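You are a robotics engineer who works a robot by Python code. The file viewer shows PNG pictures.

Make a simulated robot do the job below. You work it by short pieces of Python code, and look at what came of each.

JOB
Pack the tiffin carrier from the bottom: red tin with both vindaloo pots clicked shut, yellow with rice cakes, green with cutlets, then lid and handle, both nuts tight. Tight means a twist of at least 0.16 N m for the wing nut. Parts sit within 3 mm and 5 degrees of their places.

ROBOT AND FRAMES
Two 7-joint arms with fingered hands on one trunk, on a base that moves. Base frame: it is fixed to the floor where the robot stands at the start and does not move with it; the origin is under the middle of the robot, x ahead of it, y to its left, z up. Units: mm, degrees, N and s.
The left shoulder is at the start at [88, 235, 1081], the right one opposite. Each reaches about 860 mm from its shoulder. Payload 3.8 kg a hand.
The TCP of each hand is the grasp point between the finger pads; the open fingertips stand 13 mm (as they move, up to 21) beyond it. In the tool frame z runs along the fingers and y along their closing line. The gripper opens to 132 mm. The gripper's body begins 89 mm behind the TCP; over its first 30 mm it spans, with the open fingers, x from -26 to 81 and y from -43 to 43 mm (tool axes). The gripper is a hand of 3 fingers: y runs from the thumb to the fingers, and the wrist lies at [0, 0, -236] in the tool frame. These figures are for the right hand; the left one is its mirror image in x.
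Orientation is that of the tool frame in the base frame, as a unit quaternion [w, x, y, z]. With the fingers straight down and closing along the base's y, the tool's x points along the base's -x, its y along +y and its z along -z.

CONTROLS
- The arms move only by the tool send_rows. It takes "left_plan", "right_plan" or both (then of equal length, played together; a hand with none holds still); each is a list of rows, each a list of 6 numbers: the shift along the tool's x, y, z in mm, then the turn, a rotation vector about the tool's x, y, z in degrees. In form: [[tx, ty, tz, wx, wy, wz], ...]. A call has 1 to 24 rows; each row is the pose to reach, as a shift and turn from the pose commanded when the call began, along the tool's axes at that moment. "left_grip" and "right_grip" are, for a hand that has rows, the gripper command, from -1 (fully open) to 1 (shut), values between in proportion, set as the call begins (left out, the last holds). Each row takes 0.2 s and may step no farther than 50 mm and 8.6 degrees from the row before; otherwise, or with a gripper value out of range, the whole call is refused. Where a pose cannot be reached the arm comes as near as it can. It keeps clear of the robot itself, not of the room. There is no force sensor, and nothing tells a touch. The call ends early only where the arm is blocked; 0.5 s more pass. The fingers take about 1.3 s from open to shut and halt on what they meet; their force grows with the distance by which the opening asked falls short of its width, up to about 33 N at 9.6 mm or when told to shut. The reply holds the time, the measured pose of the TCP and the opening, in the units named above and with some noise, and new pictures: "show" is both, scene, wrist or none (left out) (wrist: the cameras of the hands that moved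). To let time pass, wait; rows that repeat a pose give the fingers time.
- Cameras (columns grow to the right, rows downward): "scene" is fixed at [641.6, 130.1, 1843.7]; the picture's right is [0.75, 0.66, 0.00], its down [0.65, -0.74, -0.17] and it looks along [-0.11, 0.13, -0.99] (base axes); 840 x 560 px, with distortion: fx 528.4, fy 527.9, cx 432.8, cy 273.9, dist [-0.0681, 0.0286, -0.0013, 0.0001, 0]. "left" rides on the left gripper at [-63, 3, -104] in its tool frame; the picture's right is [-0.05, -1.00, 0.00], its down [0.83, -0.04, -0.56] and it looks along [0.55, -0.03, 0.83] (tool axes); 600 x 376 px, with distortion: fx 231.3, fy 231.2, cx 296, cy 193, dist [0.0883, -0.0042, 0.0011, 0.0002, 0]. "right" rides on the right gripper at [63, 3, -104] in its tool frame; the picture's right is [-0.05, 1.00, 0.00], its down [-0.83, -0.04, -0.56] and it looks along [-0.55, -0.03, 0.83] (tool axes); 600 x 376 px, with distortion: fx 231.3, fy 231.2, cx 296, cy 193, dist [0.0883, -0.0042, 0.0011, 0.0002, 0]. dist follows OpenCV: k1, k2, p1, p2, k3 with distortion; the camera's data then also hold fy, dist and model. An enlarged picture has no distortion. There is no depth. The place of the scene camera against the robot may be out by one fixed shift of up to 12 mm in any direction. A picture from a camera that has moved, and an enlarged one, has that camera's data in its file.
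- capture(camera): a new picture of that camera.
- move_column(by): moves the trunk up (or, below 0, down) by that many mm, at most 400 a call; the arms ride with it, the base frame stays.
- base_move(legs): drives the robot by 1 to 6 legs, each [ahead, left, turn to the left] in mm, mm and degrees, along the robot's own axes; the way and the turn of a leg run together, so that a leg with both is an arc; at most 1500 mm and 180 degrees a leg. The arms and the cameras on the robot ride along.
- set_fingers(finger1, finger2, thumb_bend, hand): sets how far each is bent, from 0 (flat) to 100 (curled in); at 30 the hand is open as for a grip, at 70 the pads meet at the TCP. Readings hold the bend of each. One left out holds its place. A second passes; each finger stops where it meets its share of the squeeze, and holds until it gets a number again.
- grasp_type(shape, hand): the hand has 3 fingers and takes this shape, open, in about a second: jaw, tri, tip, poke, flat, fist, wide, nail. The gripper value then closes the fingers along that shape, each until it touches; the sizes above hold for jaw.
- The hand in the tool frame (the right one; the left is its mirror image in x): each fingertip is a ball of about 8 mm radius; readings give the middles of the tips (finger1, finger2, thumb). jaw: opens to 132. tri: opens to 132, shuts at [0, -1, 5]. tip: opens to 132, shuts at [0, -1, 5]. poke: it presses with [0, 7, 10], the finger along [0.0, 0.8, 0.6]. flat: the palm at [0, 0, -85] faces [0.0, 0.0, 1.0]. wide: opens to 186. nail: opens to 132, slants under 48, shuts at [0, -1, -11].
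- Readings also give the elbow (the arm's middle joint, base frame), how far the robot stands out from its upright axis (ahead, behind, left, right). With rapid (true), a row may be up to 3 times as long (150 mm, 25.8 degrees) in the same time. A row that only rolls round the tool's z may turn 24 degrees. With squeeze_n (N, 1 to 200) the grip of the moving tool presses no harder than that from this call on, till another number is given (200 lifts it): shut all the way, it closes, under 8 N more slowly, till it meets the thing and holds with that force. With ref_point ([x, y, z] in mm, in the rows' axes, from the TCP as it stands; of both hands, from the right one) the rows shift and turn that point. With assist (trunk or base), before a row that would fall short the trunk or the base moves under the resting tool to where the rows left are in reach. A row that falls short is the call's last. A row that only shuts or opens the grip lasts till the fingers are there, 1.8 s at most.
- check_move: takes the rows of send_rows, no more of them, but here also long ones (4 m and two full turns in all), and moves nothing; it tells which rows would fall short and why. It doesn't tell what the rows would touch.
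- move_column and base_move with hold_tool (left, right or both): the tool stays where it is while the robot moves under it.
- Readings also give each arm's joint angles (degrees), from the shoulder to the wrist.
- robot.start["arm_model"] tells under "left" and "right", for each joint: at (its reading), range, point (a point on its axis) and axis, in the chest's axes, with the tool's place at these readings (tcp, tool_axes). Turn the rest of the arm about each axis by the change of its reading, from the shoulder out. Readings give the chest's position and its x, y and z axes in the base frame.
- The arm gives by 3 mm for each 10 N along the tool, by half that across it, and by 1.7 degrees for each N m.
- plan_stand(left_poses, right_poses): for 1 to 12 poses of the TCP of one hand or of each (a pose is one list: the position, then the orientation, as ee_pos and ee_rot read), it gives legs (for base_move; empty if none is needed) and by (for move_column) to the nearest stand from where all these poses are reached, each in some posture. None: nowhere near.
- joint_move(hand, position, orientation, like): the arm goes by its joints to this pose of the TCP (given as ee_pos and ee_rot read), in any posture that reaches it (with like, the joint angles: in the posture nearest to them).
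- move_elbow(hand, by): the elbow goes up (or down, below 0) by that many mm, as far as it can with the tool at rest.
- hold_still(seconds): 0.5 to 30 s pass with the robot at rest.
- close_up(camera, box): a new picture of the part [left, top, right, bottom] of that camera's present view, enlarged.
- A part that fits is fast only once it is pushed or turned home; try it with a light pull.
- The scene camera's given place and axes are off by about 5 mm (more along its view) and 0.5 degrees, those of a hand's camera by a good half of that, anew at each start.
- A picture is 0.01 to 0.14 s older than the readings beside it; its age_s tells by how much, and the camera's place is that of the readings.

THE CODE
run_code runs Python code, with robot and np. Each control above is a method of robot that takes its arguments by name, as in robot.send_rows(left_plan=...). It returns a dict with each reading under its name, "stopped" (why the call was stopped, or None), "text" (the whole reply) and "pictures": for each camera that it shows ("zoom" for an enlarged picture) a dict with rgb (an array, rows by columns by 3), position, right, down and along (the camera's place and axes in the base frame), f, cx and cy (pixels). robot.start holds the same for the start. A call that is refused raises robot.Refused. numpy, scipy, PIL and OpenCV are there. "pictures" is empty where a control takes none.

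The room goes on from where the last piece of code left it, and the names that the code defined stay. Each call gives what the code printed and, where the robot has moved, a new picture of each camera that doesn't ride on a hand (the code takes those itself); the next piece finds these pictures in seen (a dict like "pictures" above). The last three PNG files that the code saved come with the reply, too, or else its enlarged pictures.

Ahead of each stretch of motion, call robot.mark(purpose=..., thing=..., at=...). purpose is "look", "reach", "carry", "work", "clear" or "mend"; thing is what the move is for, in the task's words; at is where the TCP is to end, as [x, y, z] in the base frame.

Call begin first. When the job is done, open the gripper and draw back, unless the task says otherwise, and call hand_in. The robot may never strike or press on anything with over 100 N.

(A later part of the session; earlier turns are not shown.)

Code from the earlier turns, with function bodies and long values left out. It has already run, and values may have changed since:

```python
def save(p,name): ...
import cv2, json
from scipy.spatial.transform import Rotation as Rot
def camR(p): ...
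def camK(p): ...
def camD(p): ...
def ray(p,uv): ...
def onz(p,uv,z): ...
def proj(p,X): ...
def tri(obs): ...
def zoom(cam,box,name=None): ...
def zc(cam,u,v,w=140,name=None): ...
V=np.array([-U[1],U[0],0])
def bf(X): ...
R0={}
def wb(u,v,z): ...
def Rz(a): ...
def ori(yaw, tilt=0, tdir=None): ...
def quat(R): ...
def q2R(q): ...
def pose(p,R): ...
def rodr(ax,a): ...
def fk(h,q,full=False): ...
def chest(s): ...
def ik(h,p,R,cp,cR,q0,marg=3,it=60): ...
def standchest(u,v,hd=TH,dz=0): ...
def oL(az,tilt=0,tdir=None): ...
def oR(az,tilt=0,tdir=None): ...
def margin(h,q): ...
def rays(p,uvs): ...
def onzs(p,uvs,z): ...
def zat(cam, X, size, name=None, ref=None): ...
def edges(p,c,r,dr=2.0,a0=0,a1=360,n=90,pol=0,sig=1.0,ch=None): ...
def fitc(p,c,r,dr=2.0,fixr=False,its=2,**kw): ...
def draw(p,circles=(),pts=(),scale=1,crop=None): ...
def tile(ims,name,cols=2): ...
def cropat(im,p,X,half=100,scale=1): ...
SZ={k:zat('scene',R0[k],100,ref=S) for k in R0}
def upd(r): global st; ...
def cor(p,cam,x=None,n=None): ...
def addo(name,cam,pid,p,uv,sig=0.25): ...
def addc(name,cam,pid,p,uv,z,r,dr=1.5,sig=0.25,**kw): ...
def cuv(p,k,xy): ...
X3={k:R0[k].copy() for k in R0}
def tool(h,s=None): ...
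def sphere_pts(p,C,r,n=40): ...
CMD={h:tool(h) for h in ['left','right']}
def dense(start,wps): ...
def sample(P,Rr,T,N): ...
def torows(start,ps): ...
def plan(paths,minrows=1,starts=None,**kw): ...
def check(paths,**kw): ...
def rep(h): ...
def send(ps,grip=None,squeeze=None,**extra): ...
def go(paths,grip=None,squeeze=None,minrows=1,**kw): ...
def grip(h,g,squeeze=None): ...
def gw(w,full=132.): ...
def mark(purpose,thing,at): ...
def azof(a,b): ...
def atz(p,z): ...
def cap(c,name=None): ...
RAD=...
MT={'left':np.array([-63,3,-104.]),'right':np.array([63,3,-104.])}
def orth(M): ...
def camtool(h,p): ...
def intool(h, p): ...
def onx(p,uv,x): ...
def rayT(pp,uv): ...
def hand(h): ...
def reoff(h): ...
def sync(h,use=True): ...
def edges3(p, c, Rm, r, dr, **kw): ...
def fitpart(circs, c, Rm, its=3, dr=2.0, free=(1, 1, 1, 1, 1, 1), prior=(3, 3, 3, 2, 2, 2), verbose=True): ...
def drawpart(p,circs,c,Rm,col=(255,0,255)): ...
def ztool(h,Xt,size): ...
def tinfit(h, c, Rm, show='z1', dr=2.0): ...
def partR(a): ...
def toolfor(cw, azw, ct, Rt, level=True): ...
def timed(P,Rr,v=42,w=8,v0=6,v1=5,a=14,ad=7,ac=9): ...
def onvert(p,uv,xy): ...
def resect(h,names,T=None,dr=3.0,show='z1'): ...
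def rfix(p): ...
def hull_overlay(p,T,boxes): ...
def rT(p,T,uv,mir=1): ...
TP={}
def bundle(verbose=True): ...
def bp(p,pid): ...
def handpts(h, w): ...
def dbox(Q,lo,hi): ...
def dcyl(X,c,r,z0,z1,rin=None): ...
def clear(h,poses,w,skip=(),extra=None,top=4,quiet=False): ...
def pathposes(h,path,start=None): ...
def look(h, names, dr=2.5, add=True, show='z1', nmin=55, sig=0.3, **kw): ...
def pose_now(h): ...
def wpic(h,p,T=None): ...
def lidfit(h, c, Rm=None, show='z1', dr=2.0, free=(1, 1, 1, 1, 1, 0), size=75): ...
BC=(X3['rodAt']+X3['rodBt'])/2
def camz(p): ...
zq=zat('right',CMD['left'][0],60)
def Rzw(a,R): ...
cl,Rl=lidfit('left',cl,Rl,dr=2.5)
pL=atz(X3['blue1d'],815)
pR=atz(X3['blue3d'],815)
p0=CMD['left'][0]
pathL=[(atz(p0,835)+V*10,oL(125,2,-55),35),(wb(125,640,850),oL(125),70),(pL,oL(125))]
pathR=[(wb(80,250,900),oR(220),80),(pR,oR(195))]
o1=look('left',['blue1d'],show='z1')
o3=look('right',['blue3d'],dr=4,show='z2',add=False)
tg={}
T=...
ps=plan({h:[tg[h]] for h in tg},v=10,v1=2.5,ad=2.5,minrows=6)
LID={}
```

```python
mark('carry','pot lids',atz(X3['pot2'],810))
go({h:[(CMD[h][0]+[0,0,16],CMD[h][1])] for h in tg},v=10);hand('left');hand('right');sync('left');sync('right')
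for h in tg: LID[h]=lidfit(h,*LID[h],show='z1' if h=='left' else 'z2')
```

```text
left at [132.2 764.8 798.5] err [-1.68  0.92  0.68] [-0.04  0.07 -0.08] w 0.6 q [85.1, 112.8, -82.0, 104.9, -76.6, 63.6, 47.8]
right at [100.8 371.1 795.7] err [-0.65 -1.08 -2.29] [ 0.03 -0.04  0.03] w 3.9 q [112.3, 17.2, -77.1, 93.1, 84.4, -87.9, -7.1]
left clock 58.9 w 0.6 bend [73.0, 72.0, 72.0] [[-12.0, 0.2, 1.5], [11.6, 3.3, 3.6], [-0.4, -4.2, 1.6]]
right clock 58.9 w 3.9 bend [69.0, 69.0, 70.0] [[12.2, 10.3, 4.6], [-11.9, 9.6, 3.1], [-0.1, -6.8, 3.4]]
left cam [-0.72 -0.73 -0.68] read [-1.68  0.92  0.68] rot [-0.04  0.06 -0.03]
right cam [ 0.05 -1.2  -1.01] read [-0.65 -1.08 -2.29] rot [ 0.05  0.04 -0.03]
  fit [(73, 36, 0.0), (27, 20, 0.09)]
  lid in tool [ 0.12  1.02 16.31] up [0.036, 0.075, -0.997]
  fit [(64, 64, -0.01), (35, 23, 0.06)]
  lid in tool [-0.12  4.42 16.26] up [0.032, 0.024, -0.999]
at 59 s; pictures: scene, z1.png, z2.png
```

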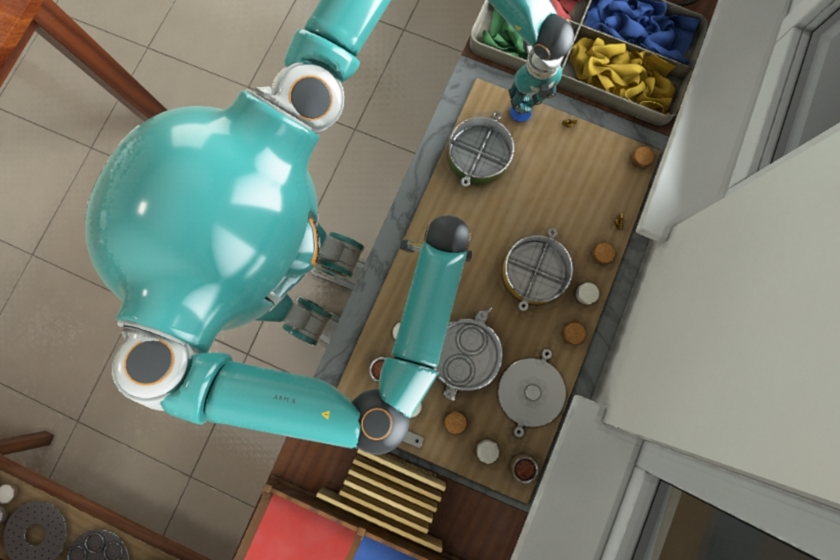

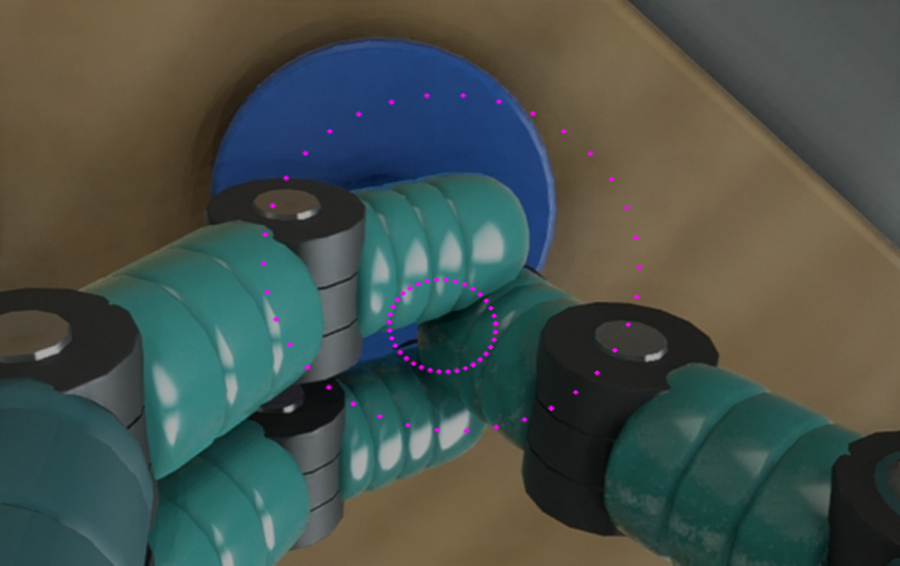

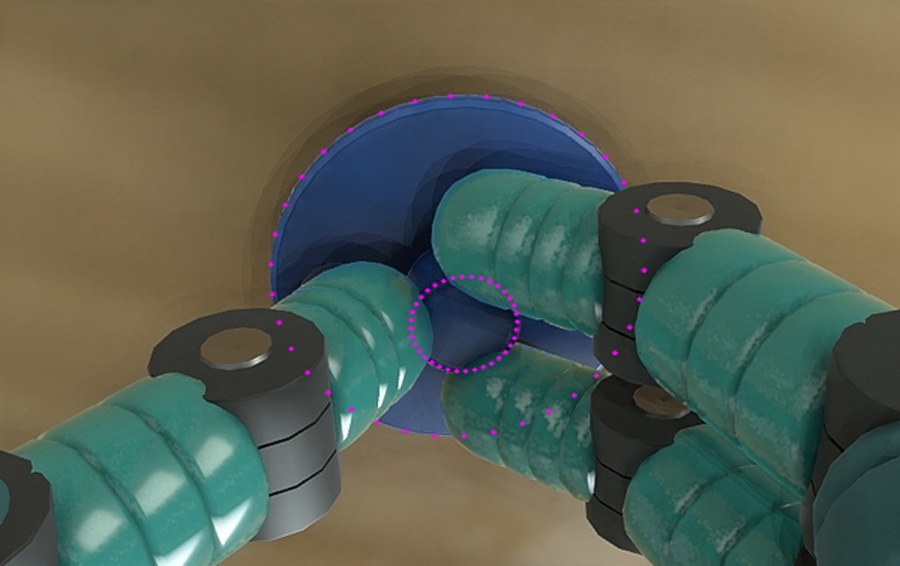

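```python
cR_,RR_=LID['right'];Rp=oR(182);pp=atz(X3['pot2'],X3['pot2'][2]+18.5)-Rp@cR_;print(X3['pot2'],bf(pp))
p0=CMD['right'][0]
path=[(atz(p0,838)-V*25,CMD['right'][1],30),(wb(88,110,842),oR(190),70),(wb(200,45,842),oR(185),70),(atz(pp,842),Rp,12),(pp,Rp)]
LX=[[0,0,20,5],[19,0,20,5],[-19,0,20,5],[0,19,20,5],[0,-19,20,5]]
clear('right',pathposes('right',path),4,extra=LX,top=7);check({'right':path})
```

```text
[905.13  98.06 792.71] [397.87  58.07 827.47]
  clear right [('pot2', 9.7), ('sillR', 12.1), ('board', 15.2), ('handle', 23.3), ('pot1', 23.5), ('stack', 24.0), ('rack', 24.8)]
21 rows; every row is in reach
right fingertips at the last pose, as now bent (base frame): [[892.0, 100.0, 823.0], [914.0, 108.0, 824.0], [909.0, 88.0, 825.0]]
at 59 s; pictures: scene
```

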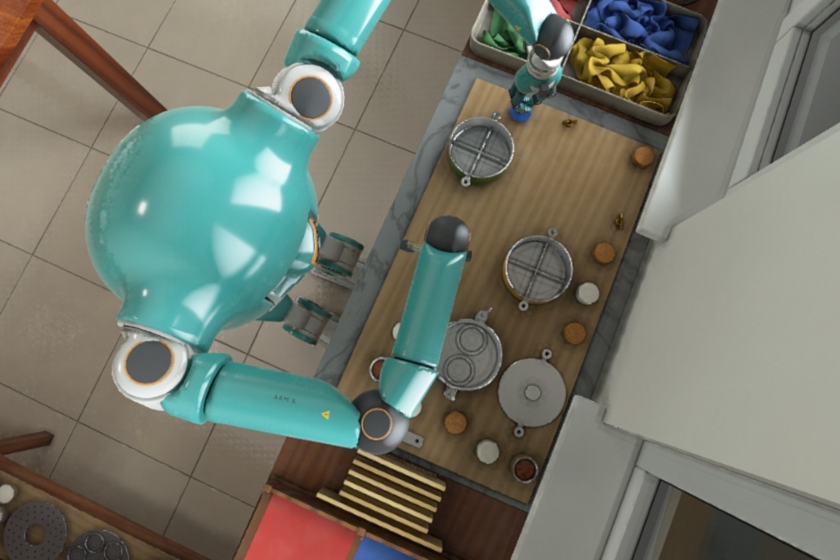

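```python
pl_=CMD['left'][0]+[0,0,30]
mark('mend','pot lid',pl_)
ps=plan({'left':[(pl_,CMD['left'][1])]},v=14);ps['right']=[CMD['right']]*len(ps['left'])
send(ps,squeeze=9)
r=upd(robot.grasp_type(shape='tip',hand='left'));hand('left');hand('right');sync('left');sync('right')
LID['right']=lidfit('right',*LID['right'],show='z2')
cap('left','left')
```

```text
left at [132.9 765.5 829. ] err [-1.18  1.77  1.14] [-0.06 -0.06 -0.07] w 0.0 q [86.7, 114.8, -78.9, 105.0, -75.0, 68.5, 47.1]
right at [100.7 371.3 795.6] err [-0.69 -0.76 -2.06] [-0.12  0.03  0.04] w 3.8 q [112.3, 17.2, -77.1, 93.1, 84.4, -87.9, -7.1]
left clock 60.9 w 132.1 bend [32.0, 32.0, 32.0] [[-11.6, 69.6, 6.9], [12.3, 69.4, 7.5], [-0.4, -69.5, 6.5]]
right clock 60.9 w 4.1 bend [69.0, 69.0, 70.0] [[12.2, 10.3, 4.6], [-12.3, 10.5, 5.1], [0.3, -8.1, 2.8]]
left cam [-0.53  0.42  1.76] read [-0.98  1.47  0.94] rot [-0.01  0.09 -0.06]
right cam [-0.01 -1.   -0.8 ] read [-0.69 -0.76 -2.06] rot [-0.04  0.07 -0.02]
  fit [(65, 64, -0.01), (40, 30, 0.05)]
  lid in tool [-0.11  4.16 16.46] up [0.03, 0.024, -0.999]
at 61 s; pictures: scene, z2.png, left.png
```

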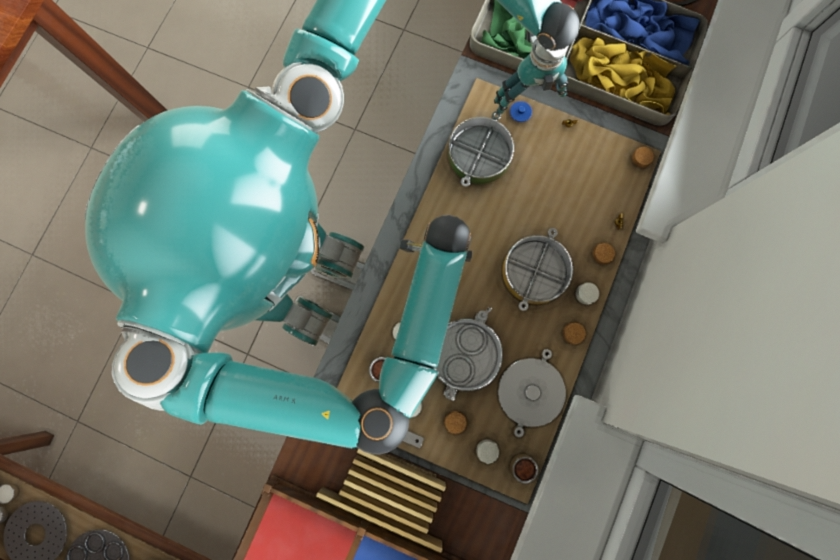

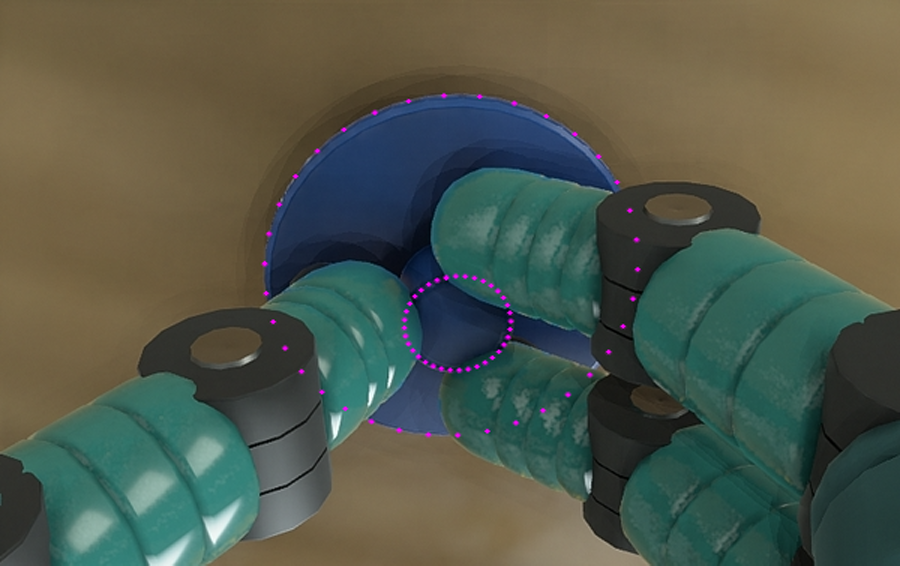

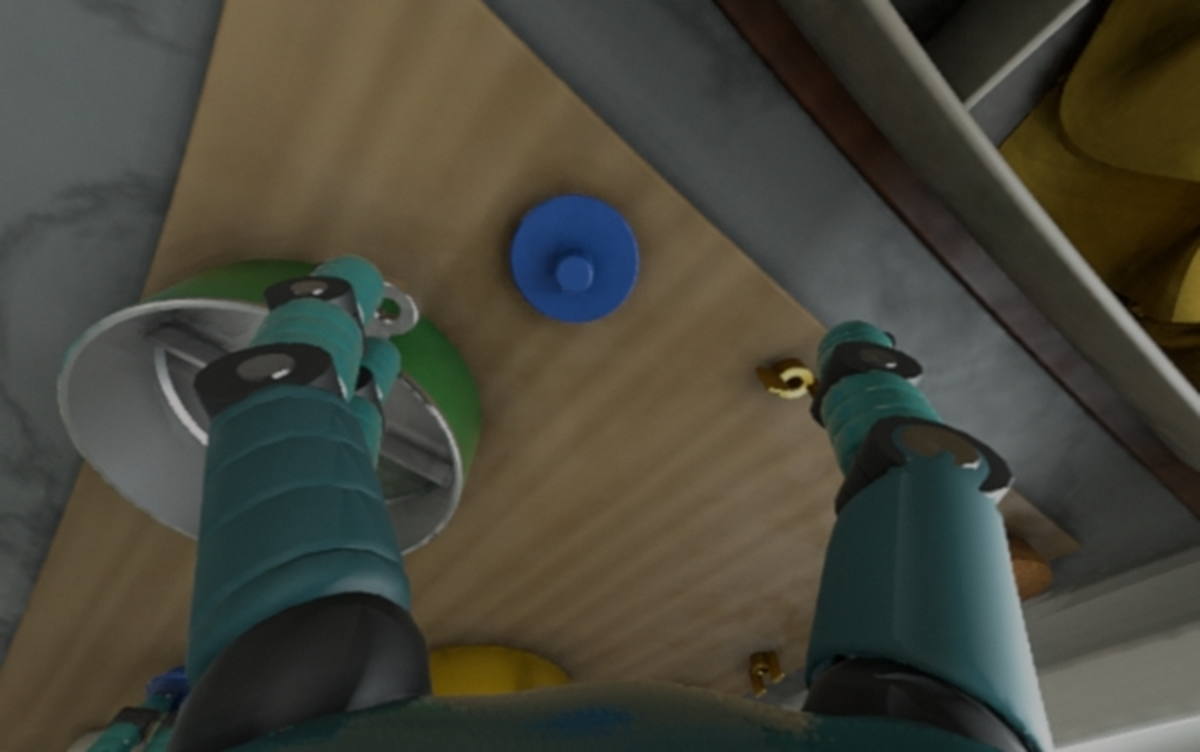

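```python
cR_,RR_=LID['right'];pp=atz(X3['pot2'],X3['pot2'][2]+18.5)-Rp@cR_;p0=CMD['right'][0]
path=[(atz(p0,838)-V*25,CMD['right'][1],30),(wb(88,110,842),oR(190),70),(wb(200,45,842),oR(185),70),(atz(pp,842),Rp,12),(pp,Rp)]
mark('carry','pot lid',pp)
go({'right':path},v=40);hand('right');sync('right')
LID['right']=lidfit('right',*LID['right'],show=None)
T=pose_now('right');zt=ztool('right',LID['right'][0]+[0,0,15],85)
pc=T[1].T@(X3['pot2']-T[0]);print('pot in tool',pc)
circs=[(zt,(0,0,0),24.6,{}),(zt,(0,0,-35.3),24.0,{})]
tile([cv2.resize(drawpart(zt,circs,pc,T[1].T),None,fx=2,fy=2,interpolation=cv2.INTER_CUBIC)],'z1',1)
zs=cor(zat('scene',X3['pot2'],70,'z2'),'scene')
```

```text
right at [396.8  60.1 828.3] err [-1.58  1.38  0.64] [-0.05 -0.36  0.01] w 4.1 q [109.5, 36.9, -70.3, 40.0, 86.4, -89.7, -67.2]
right clock 65.6 w 4.1 bend [69.0, 69.0, 70.0] [[12.2, 10.3, 4.6], [-12.3, 10.5, 5.1], [0.3, -8.1, 2.8]]
right cam [-0.86  0.1   2.3 ] read [-1.58  1.38  0.64] rot [ 0.02 -0.24 -0.04]
  fit [(75, 66, 0.02), (40, 28, -0.12)]
  lid in tool [-0.3   4.33 16.76] up [0.022, 0.047, -0.999]
pot in tool [-0.36  3.71 35.6 ]
at 66 s; pictures: scene, z1.png, z2.png
```

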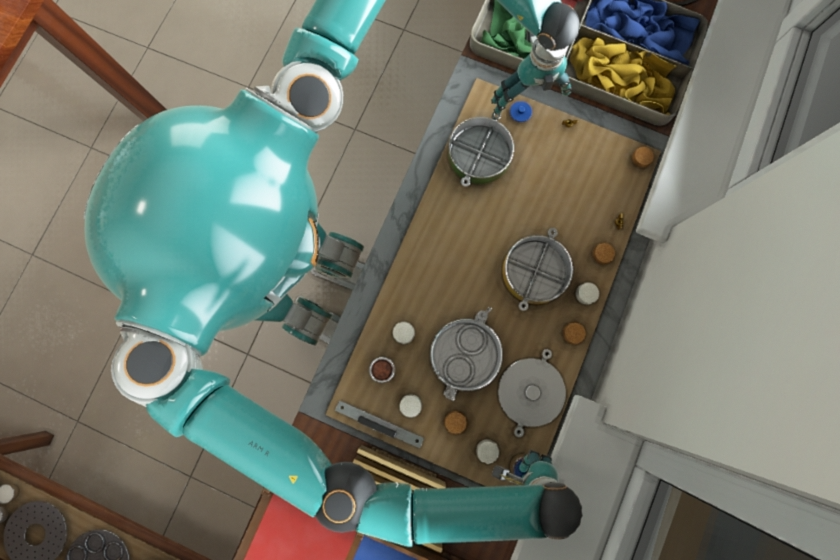

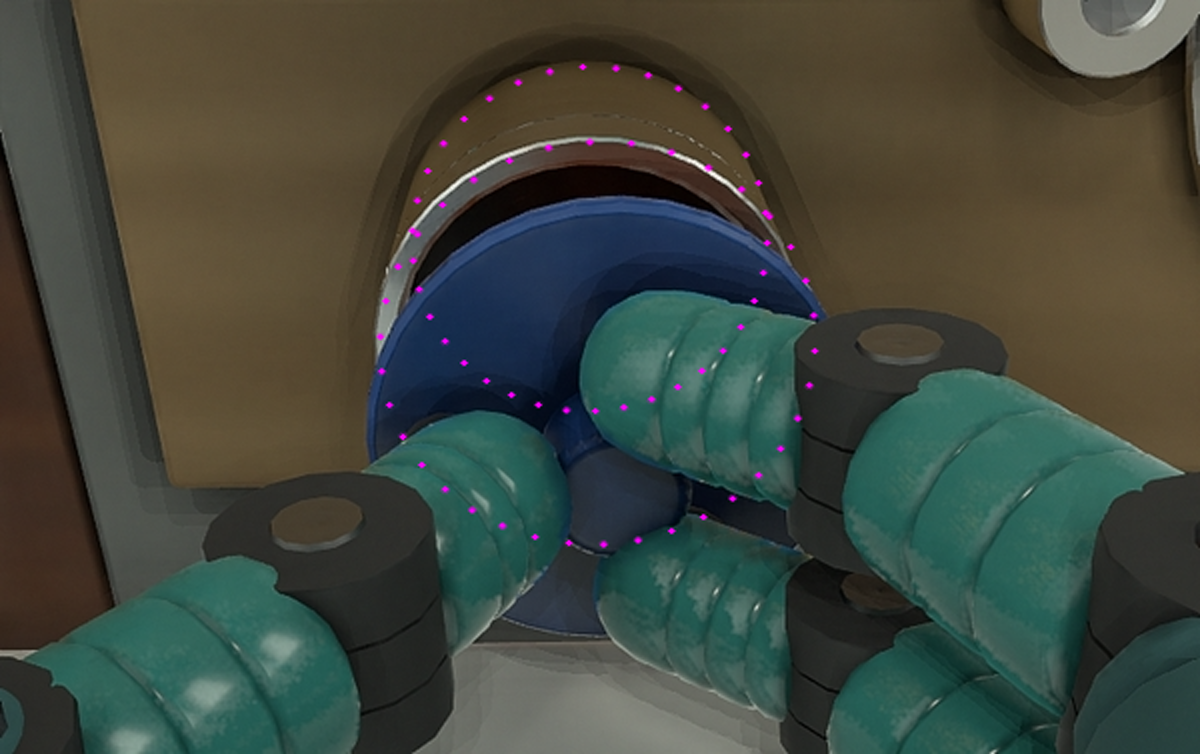

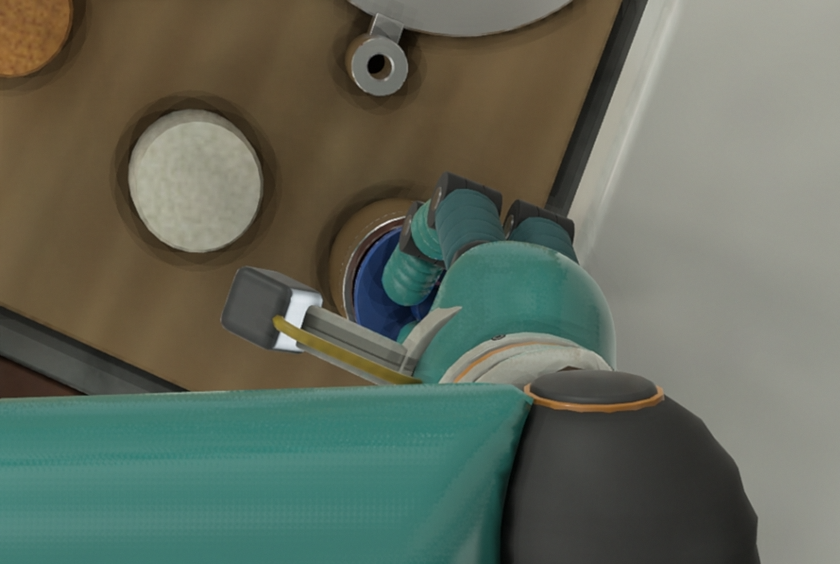

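```python
def potfit(h,Xw,show='z1',size=85,dr=1.5):
    T=pose_now(h);Rw=T[1].T;pc=Rw@(np.array(Xw)-T[0]);zt=ztool(h,pc,size)
    cdir=T[1]@MT[h];a=np.degrees(np.arctan2(cdir[1],cdir[0]))
    circs=[(zt,(0,0,0),24.6,dict(a0=a-80,a1=a+80,n=80,pol=-1)),(zt,(0,0,0),21.6,dict(a0=a-45,a1=a+45,n=50,pol=1,dr=1.2))]
    c,_=fitpart(circs,pc,Rw,dr=dr,free=(1,1,0,0,0,0))
    if show: tile([cv2.resize(drawpart(zt,circs,c,Rw),None,fx=2,fy=2,interpolation=cv2.INTER_CUBIC)],show,1)
    print('  pot in tool',c,'was',pc);return c
pc=potfit('right',X3['pot2'])
o=look('right',['lidE1'],show=None,dr=1.5)
def align(a,b):
    a=np.array(a)/np.linalg.norm(a);b=np.array(b)/np.linalg.norm(b);v=np.cross(a,b);s=np.linalg.norm(v)
    return Rot.from_rotvec(v/s*np.arctan2(s,a@b)).as_matrix() if s>1e-9 else np.eye(3)
cR_,RR_=LID['right'];up=np.array([0.02,0.034,-1]);T=pose_now('right')
Rn=align(T[1]@up,[0,0,1])@CMD['right'][1];potw=CMD['right'][0]+T[1]@pc
Rn_true=align(T[1]@up,[0,0,1])@T[1]
def lidpose(gap): return (potw+[0,0,3+gap]-Rn_true@cR_,Rn)
print(potw,lidpose(0)[0],CMD['right'][0])
```

```text
fit [(74, 67, -0.03), (48, 46, 0.03)]
  pot in tool [ 0.22  2.82 35.6 ] was [-0.36  3.71 35.6 ]
lidE1 d [ 0.02 -1.53] r 9.4 81
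[905.26  96.81 792.27] [907.01  92.24 811.87] [906.3   94.23 827.87]
at 66 s; pictures: z1.png
```

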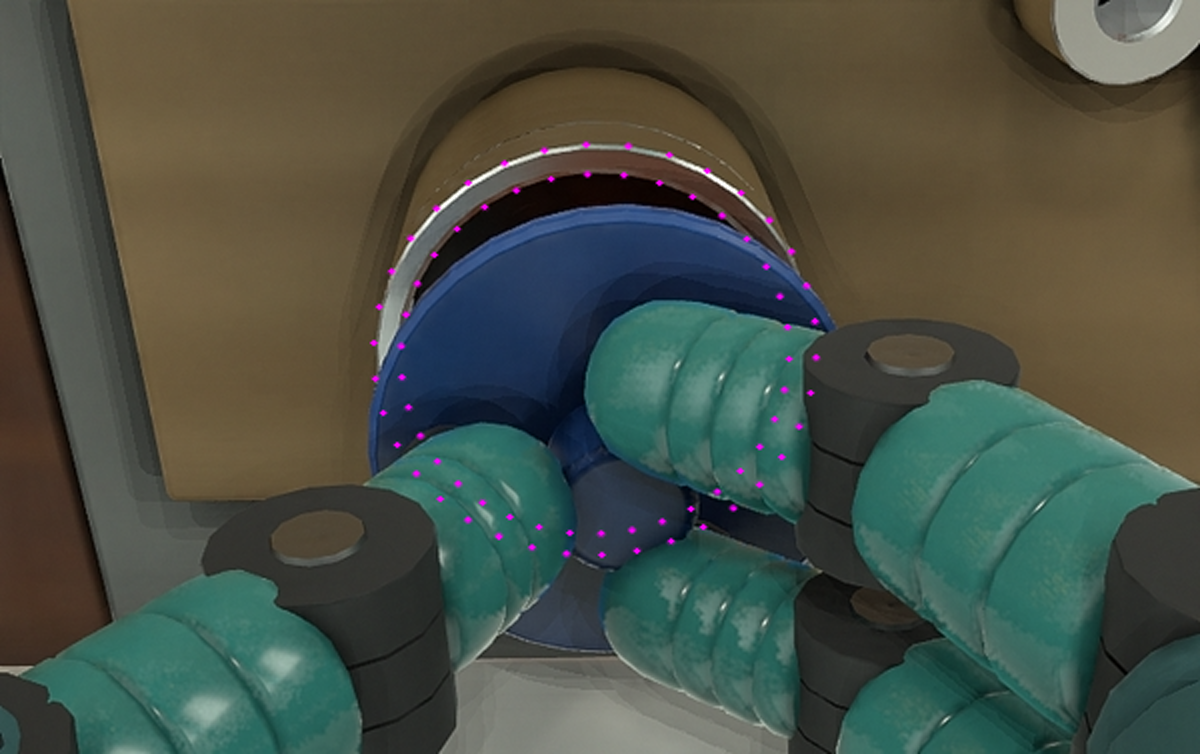

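```python
mark('work','pot lid',lidpose(0)[0])
send({'right':[lidpose(g) for g in (13,9,6,3.5,1.5,0)]});hand('right');sync('right',False)
LID['right']=lidfit('right',*LID['right'],show='z2')
def lidseat(h,Xw,c,Rm,show='z1'):
    # lid against the pot's visible foot and groove
    T=pose_now(h);Rw=T[1].T;pc=Rw@(np.array(Xw)-T[0]);zt=ztool(h,c+[0,0,12],70)
    circs=[(zt,(0,0,-3),24.6,{}),(zt,(0,0,-38.3),24.0,{})]
    tile([cv2.resize(drawpart(zt,circs,c,Rw),None,fx=2,fy=2,interpolation=cv2.INTER_CUBIC)],show,1)
    print('lid world',T[0]+T[1]@c,'up',(T[1]@Rm[:,2]).round(3).tolist())
lidseat('right',X3['pot2'],*LID['right'])
o=look('right',['lidE1'],show=None,dr=2.5,add=False)
zs=cor(zat('scene',X3['pot2'],70,'z3'),'scene')
```

```text
right at [397.7  57.8 812.6] err [-0.51  1.36  0.73] [-0.08 -0.29 -0.21] w 4.1 q [108.4, 35.0, -69.3, 34.9, 87.2, -89.0, -70.8]
right clock 67.1 w 4.1 bend [69.0, 69.0, 70.0] [[12.2, 10.3, 4.6], [-12.3, 10.5, 5.1], [0.3, -8.1, 2.8]]
right cam [-0.68  0.8   1.34] read [-0.51  1.36  0.73] rot [-0.03 -0.28 -0.11]
  fit [(69, 65, -0.0), (38, 23, -0.14)]
  lid in tool [-0.25  4.39 16.83] up [0.014, 0.032, -0.999]
lid world [904.75  97.71 796.02] up [0.004, 0.001, 1.0]
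lidE1 d [-1.04 -0.67] r 9.44 81
at 67 s; pictures: scene, z2.png, z1.png, z3.png
```

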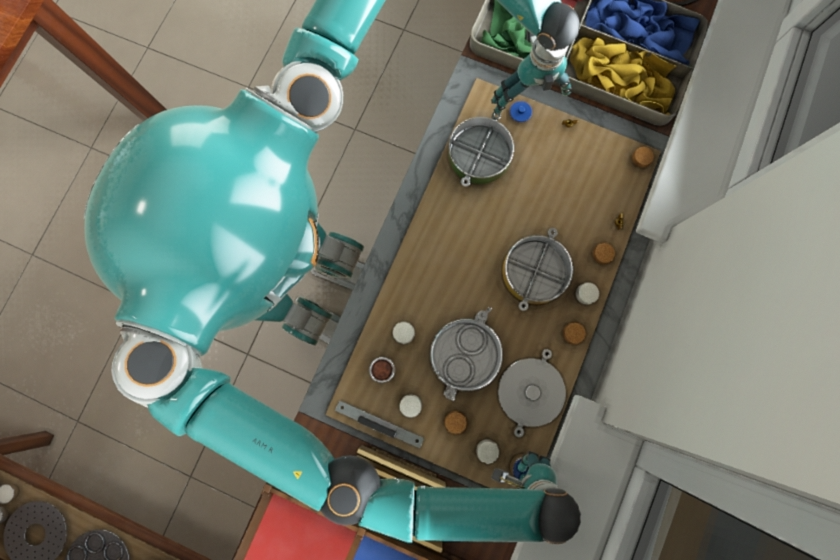

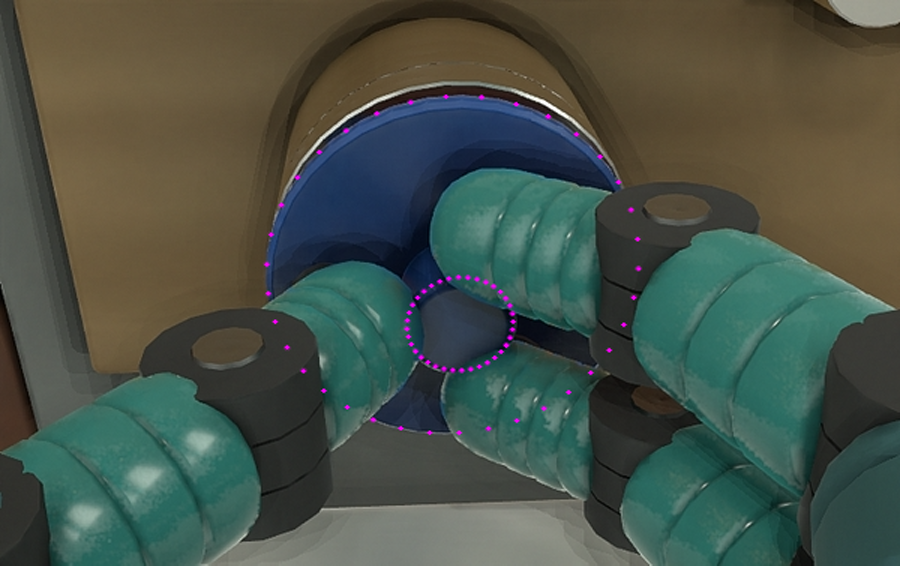

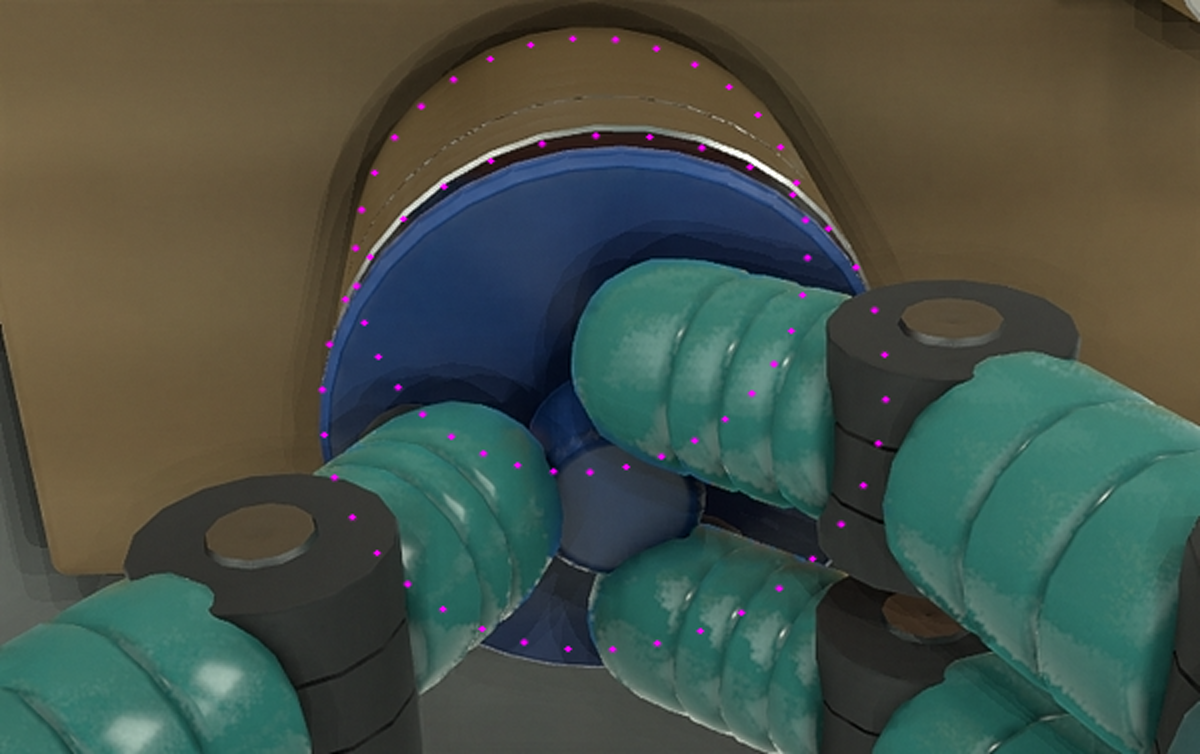

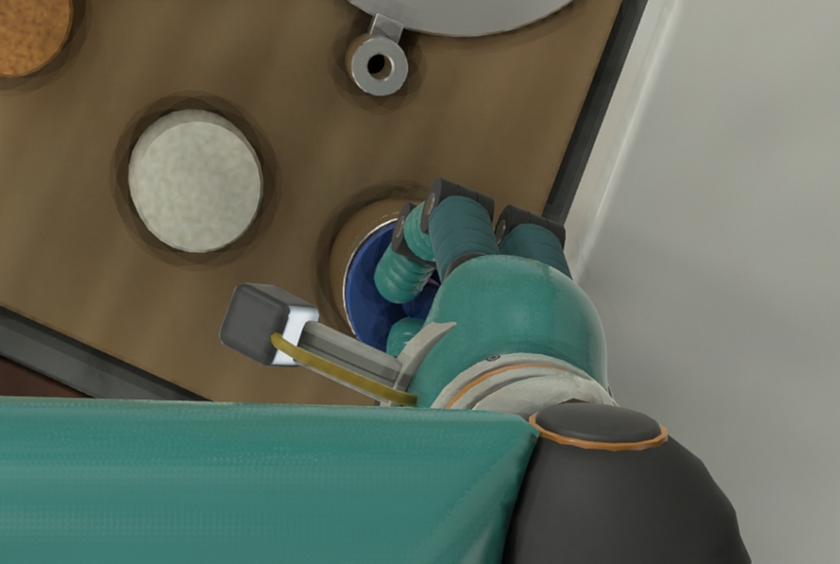

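```python
pz=o1['blue1d']['p'];c=o1['blue1d']['c']
zfar=wpic('right',zq,TP['r2'])
imA=draw(pz,[(c,24.4),(c+[0,0,12],6.6)],scale=3);imA=cropat(imA,pz,c,420,3)
lw=np.array([721.3,688.4,767.5])
imB=cropat(draw(zfar,[(lw,24.4)],scale=6),zfar,lw,420,6)
tile([np.clip(imA*1.5,0,255).astype(np.uint8),np.clip(imB*1.5,0,255).astype(np.uint8)],'z1',2)
zt=ztool('right',np.array([18,4,18.]),30);tile([cv2.resize(zt['rgb'],None,fx=2,fy=2,interpolation=cv2.INTER_CUBIC)],'z2',1)
```

```text
at 67 s; pictures: z1.png, z2.png
```

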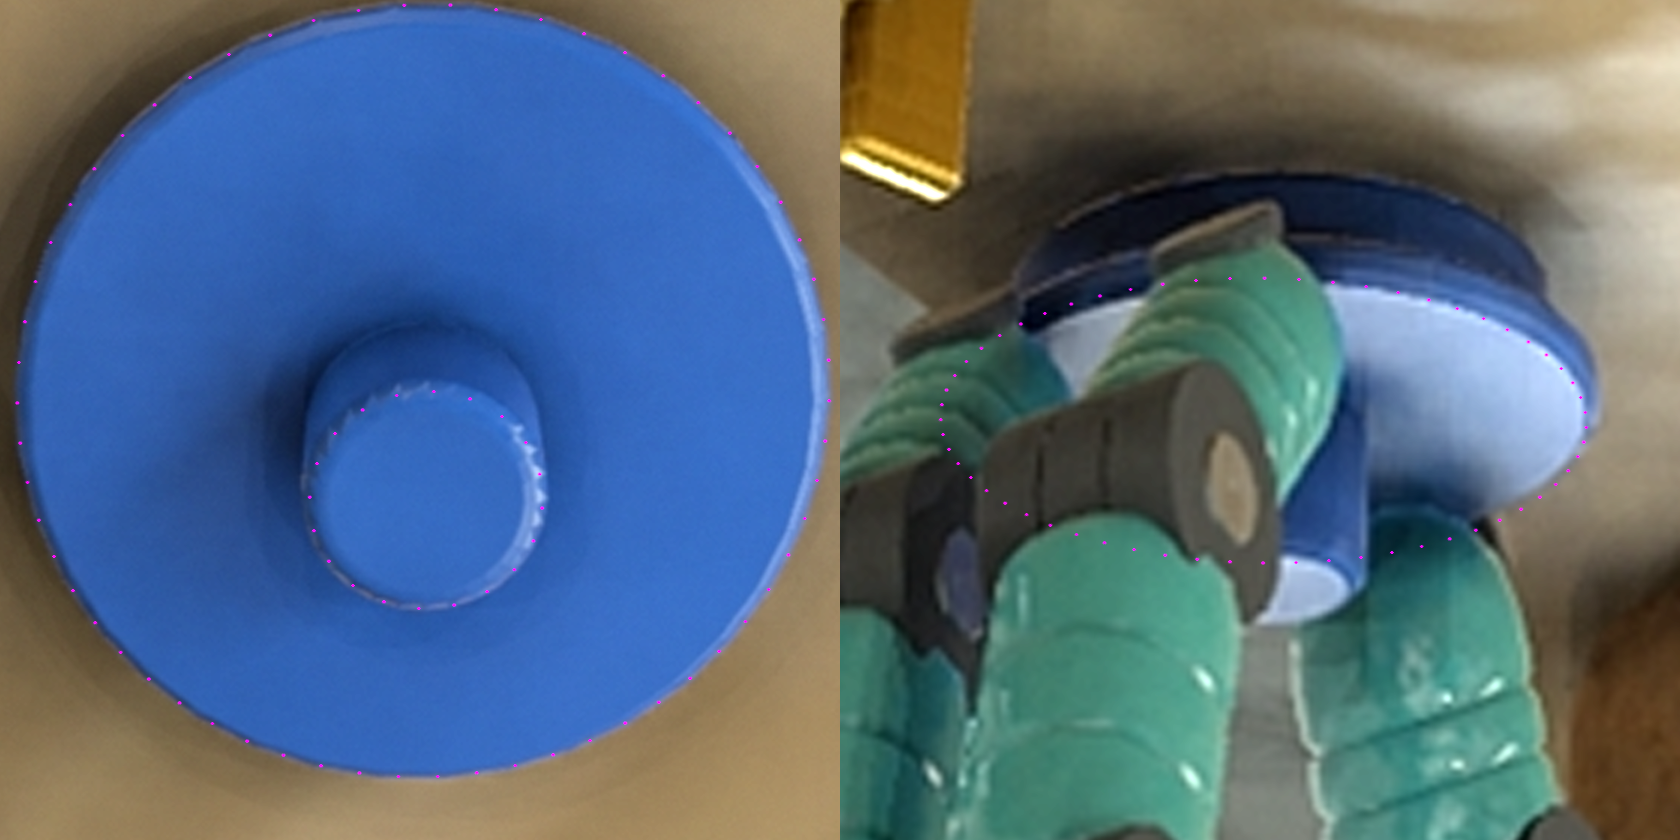

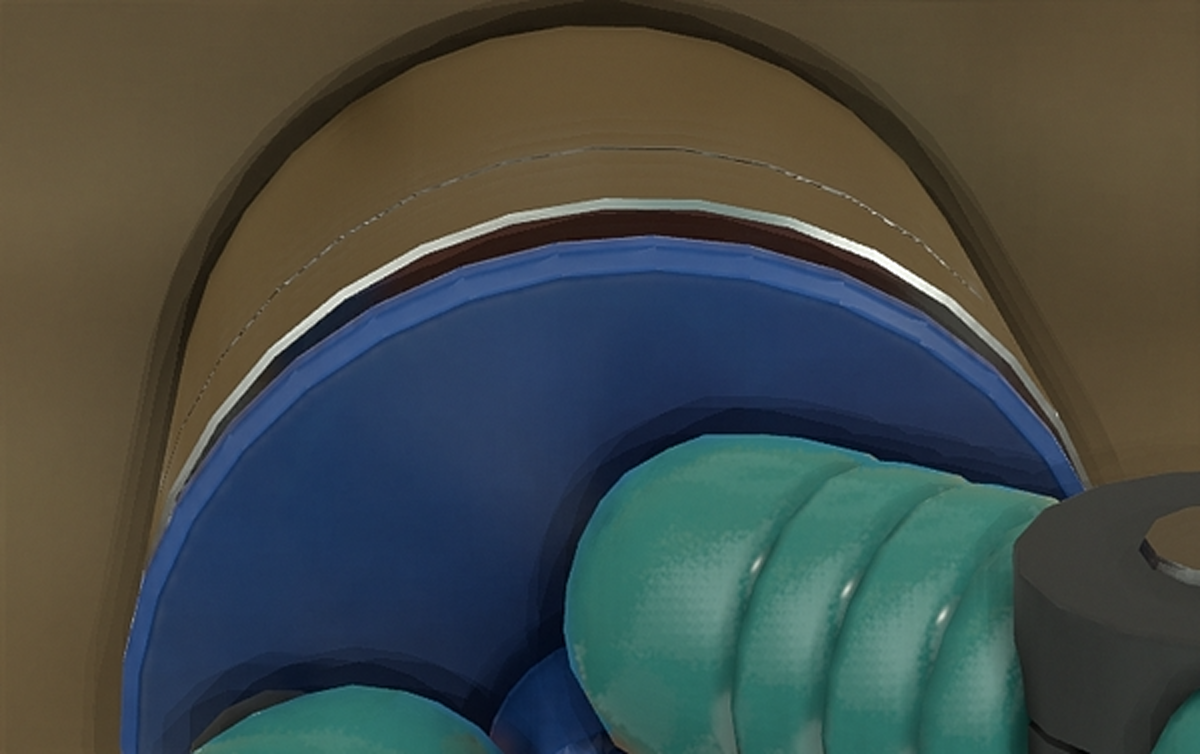

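```python
potw=potw+Rn[:,0]*0.7
send({'right':[lidpose(g) for g in (-0.5,-2,-3.5,-5,-6,-6)]});hand('right');sync('right',False)
LID['right']=lidfit('right',*LID['right'],show='z1')
T=pose_now('right');print(T[0]+T[1]@LID['right'][0])
o=look('right',['lidE1'],show=None,dr=2.5,add=False)
zt=ztool('right',np.array([18,4,18.]),30);tile([cv2.resize(zt['rgb'],None,fx=2,fy=2,interpolation=cv2.INTER_CUBIC)],'z2',1)
```

```text
right at [398.3  57.2 811.6] err [0.85 1.21 5.72] [-0.03 -0.52 -0.1 ] w 4.8 q [108.0, 35.1, -69.2, 35.2, 86.9, -88.6, -70.7]
right clock 68.5 w 4.8 bend [69.0, 69.0, 70.0] [[12.2, 10.3, 4.6], [-12.3, 10.5, 5.1], [0.3, -8.1, 2.8]]
right cam [-0.13  0.    5.85] read [0.85 1.21 5.72] rot [-0.08 -0.48 -0.15]
  fit [(62, 60, -0.0), (38, 26, -0.08)]
  lid in tool [-0.29  4.64 15.95] up [0.027, 0.02, -0.999]
[904.9   97.3  794.71]
lidE1 d [-0.33 -1.09] r 9.44 80
at 68 s; pictures: scene, z1.png, z2.png
```

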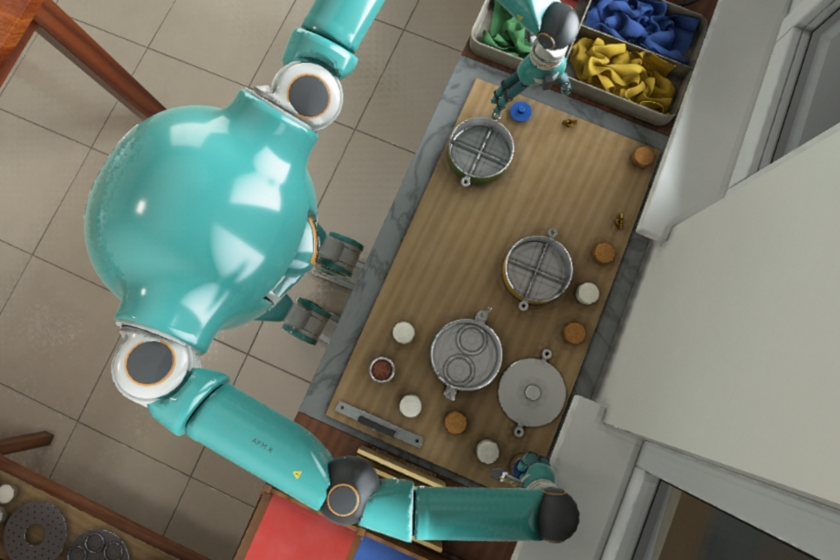

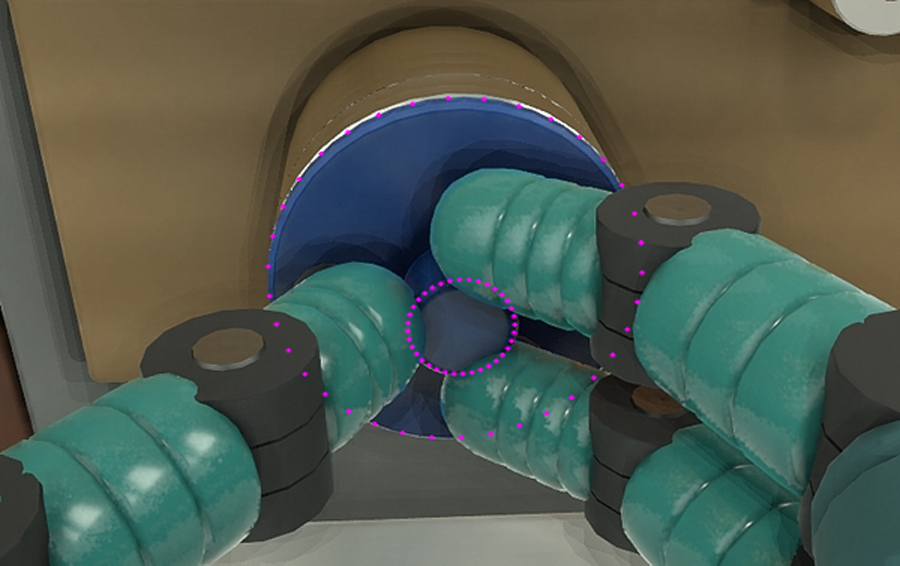

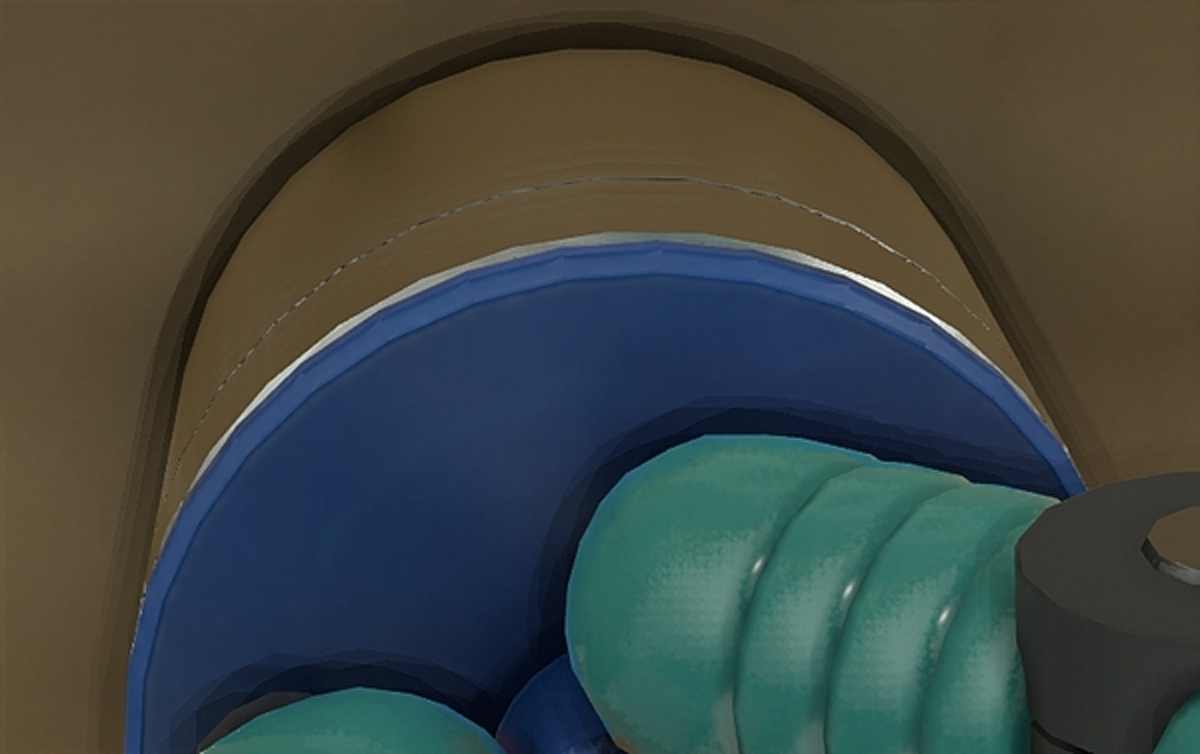

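```python
send({'right':[lidpose(g) for g in (-7.5,-9,-9,-6,-2,1,4,6)]});hand('right');sync('right',False)
LID['right']=lidfit('right',*LID['right'],show='z1')
T=pose_now('right');print(T[0]+T[1]@LID['right'][0])
zt=ztool('right',np.array([18,4,18.]),30);tile([cv2.resize(zt['rgb'],None,fx=2,fy=2,interpolation=cv2.INTER_CUBIC)],'z2',1)
```

```text
right at [399.3  57.  819.3] err [1.95 1.31 1.42] [-0.06 -0.41 -0.21] w 4.9 q [108.6, 35.5, -68.8, 35.7, 86.9, -89.6, -70.4]
right clock 70.5 w 4.9 bend [69.0, 69.0, 70.0] [[12.2, 10.3, 4.6], [-12.3, 10.5, 5.1], [0.3, -8.1, 2.8]]
right cam [0.53 0.78 1.8 ] read [1.95 1.31 1.42] rot [-0.06 -0.44 -0.23]
  fit [(61, 60, -0.01), (31, 25, -0.03)]
  lid in tool [-0.3   4.23 16.94] up [0.015, 0.064, -0.998]
[905.72  97.3  802.36]
at 70 s; pictures: scene, z1.png, z2.png
```

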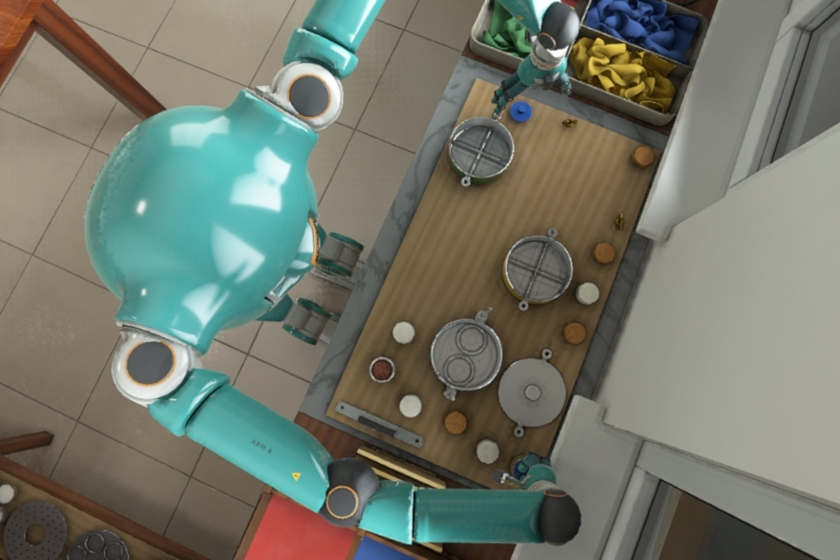

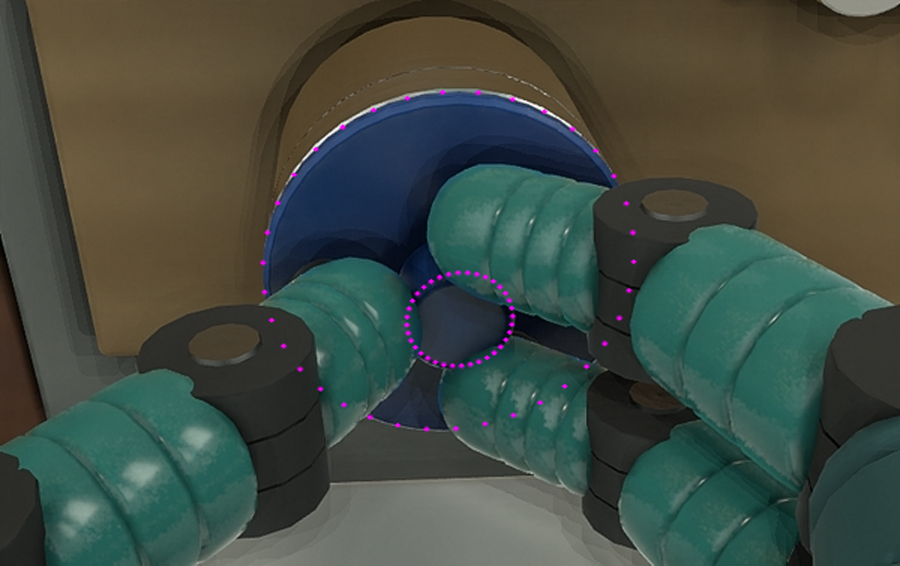

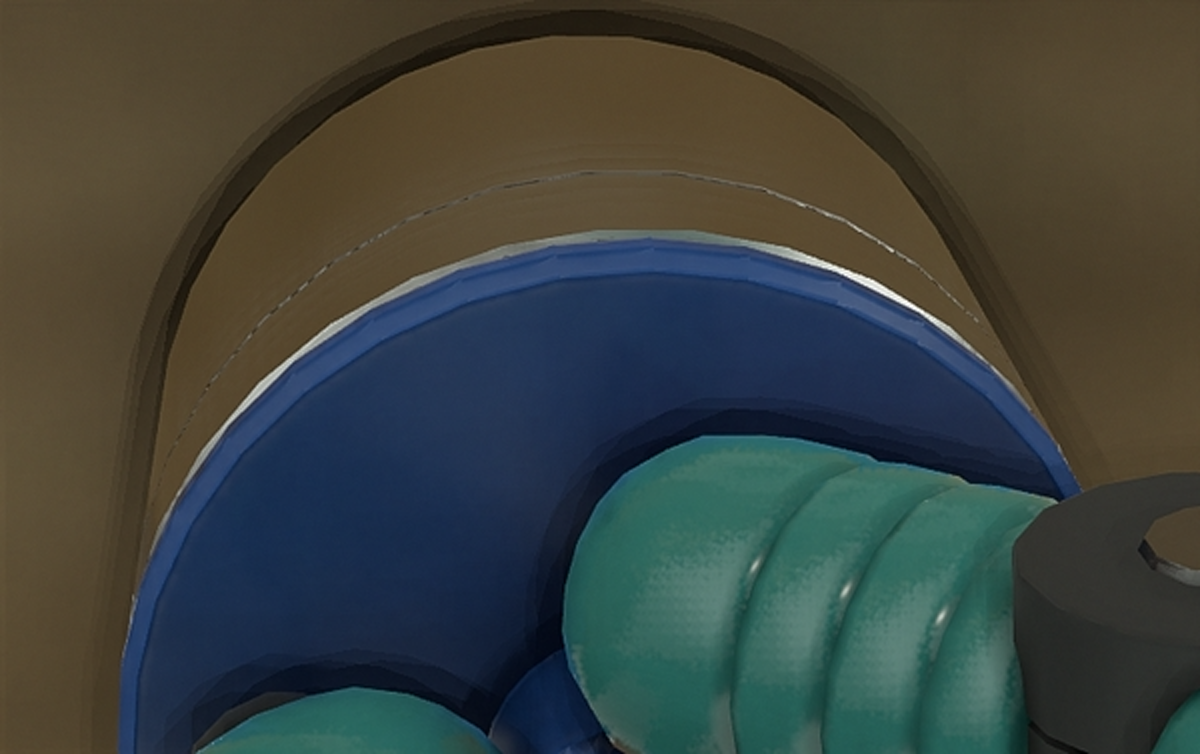

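```python
p=cor(SZ['red'],'scene');ims=[]
d=X3['redE2']-X3['redE1'];d/=np.linalg.norm(d);rc=(X3['redE1']+X3['redE2'])/2;print(X3['red'],rc)
for zz in (762,765,768):
    f=fitc(p,onz(p,proj(SZ['red'],R0['ring2'])[0],zz),28.5,1.5,its=2);q=f['c']-rc;print(zz,q@d,q@np.cross([0,0,1],d),f['r'],f['n'])
tile([cropat(draw(p,[(atz(rc+d*33.5,765),25.5),(atz(rc+d*33.5,765),29),(atz(rc+d*33.5,760),25.5)],scale=4),p,atz(rc+d*33.5,765),420,4)],'z1',1)
zs=cor(zat('scene',atz(BC,790),120),'scene')
dB=(X3['rodBt']-X3['rodAt'])/164
f=fitc(zs,atz(BC,821.4),68,2,pol=-1,n=200,its=3);print('tin rim',f['c']-BC,f['r'],f['n']);RC=f['c']
tile([draw(zs,[(atz(RC+dB*s*33.5,772),rr) for s in (1,-1) for rr in (25.5,29)]+[(RC,68),(RC,66)],scale=2)],'z2',1)
```

```text
[585.79 630.24 815.14] [585.77 630.12 809.07]
762 34.38579012147344 0.5862693182958524 28.498539434396477 43
765 34.01352981564231 -0.7782803079060835 28.432312547844262 43
768 33.64128210883153 -2.1190827613574417 28.361014590236852 44
tin rim [  -0.64   -0.81 -119.41] 68.13065032611111 151
at 70 s; pictures: z1.png, z2.png
```

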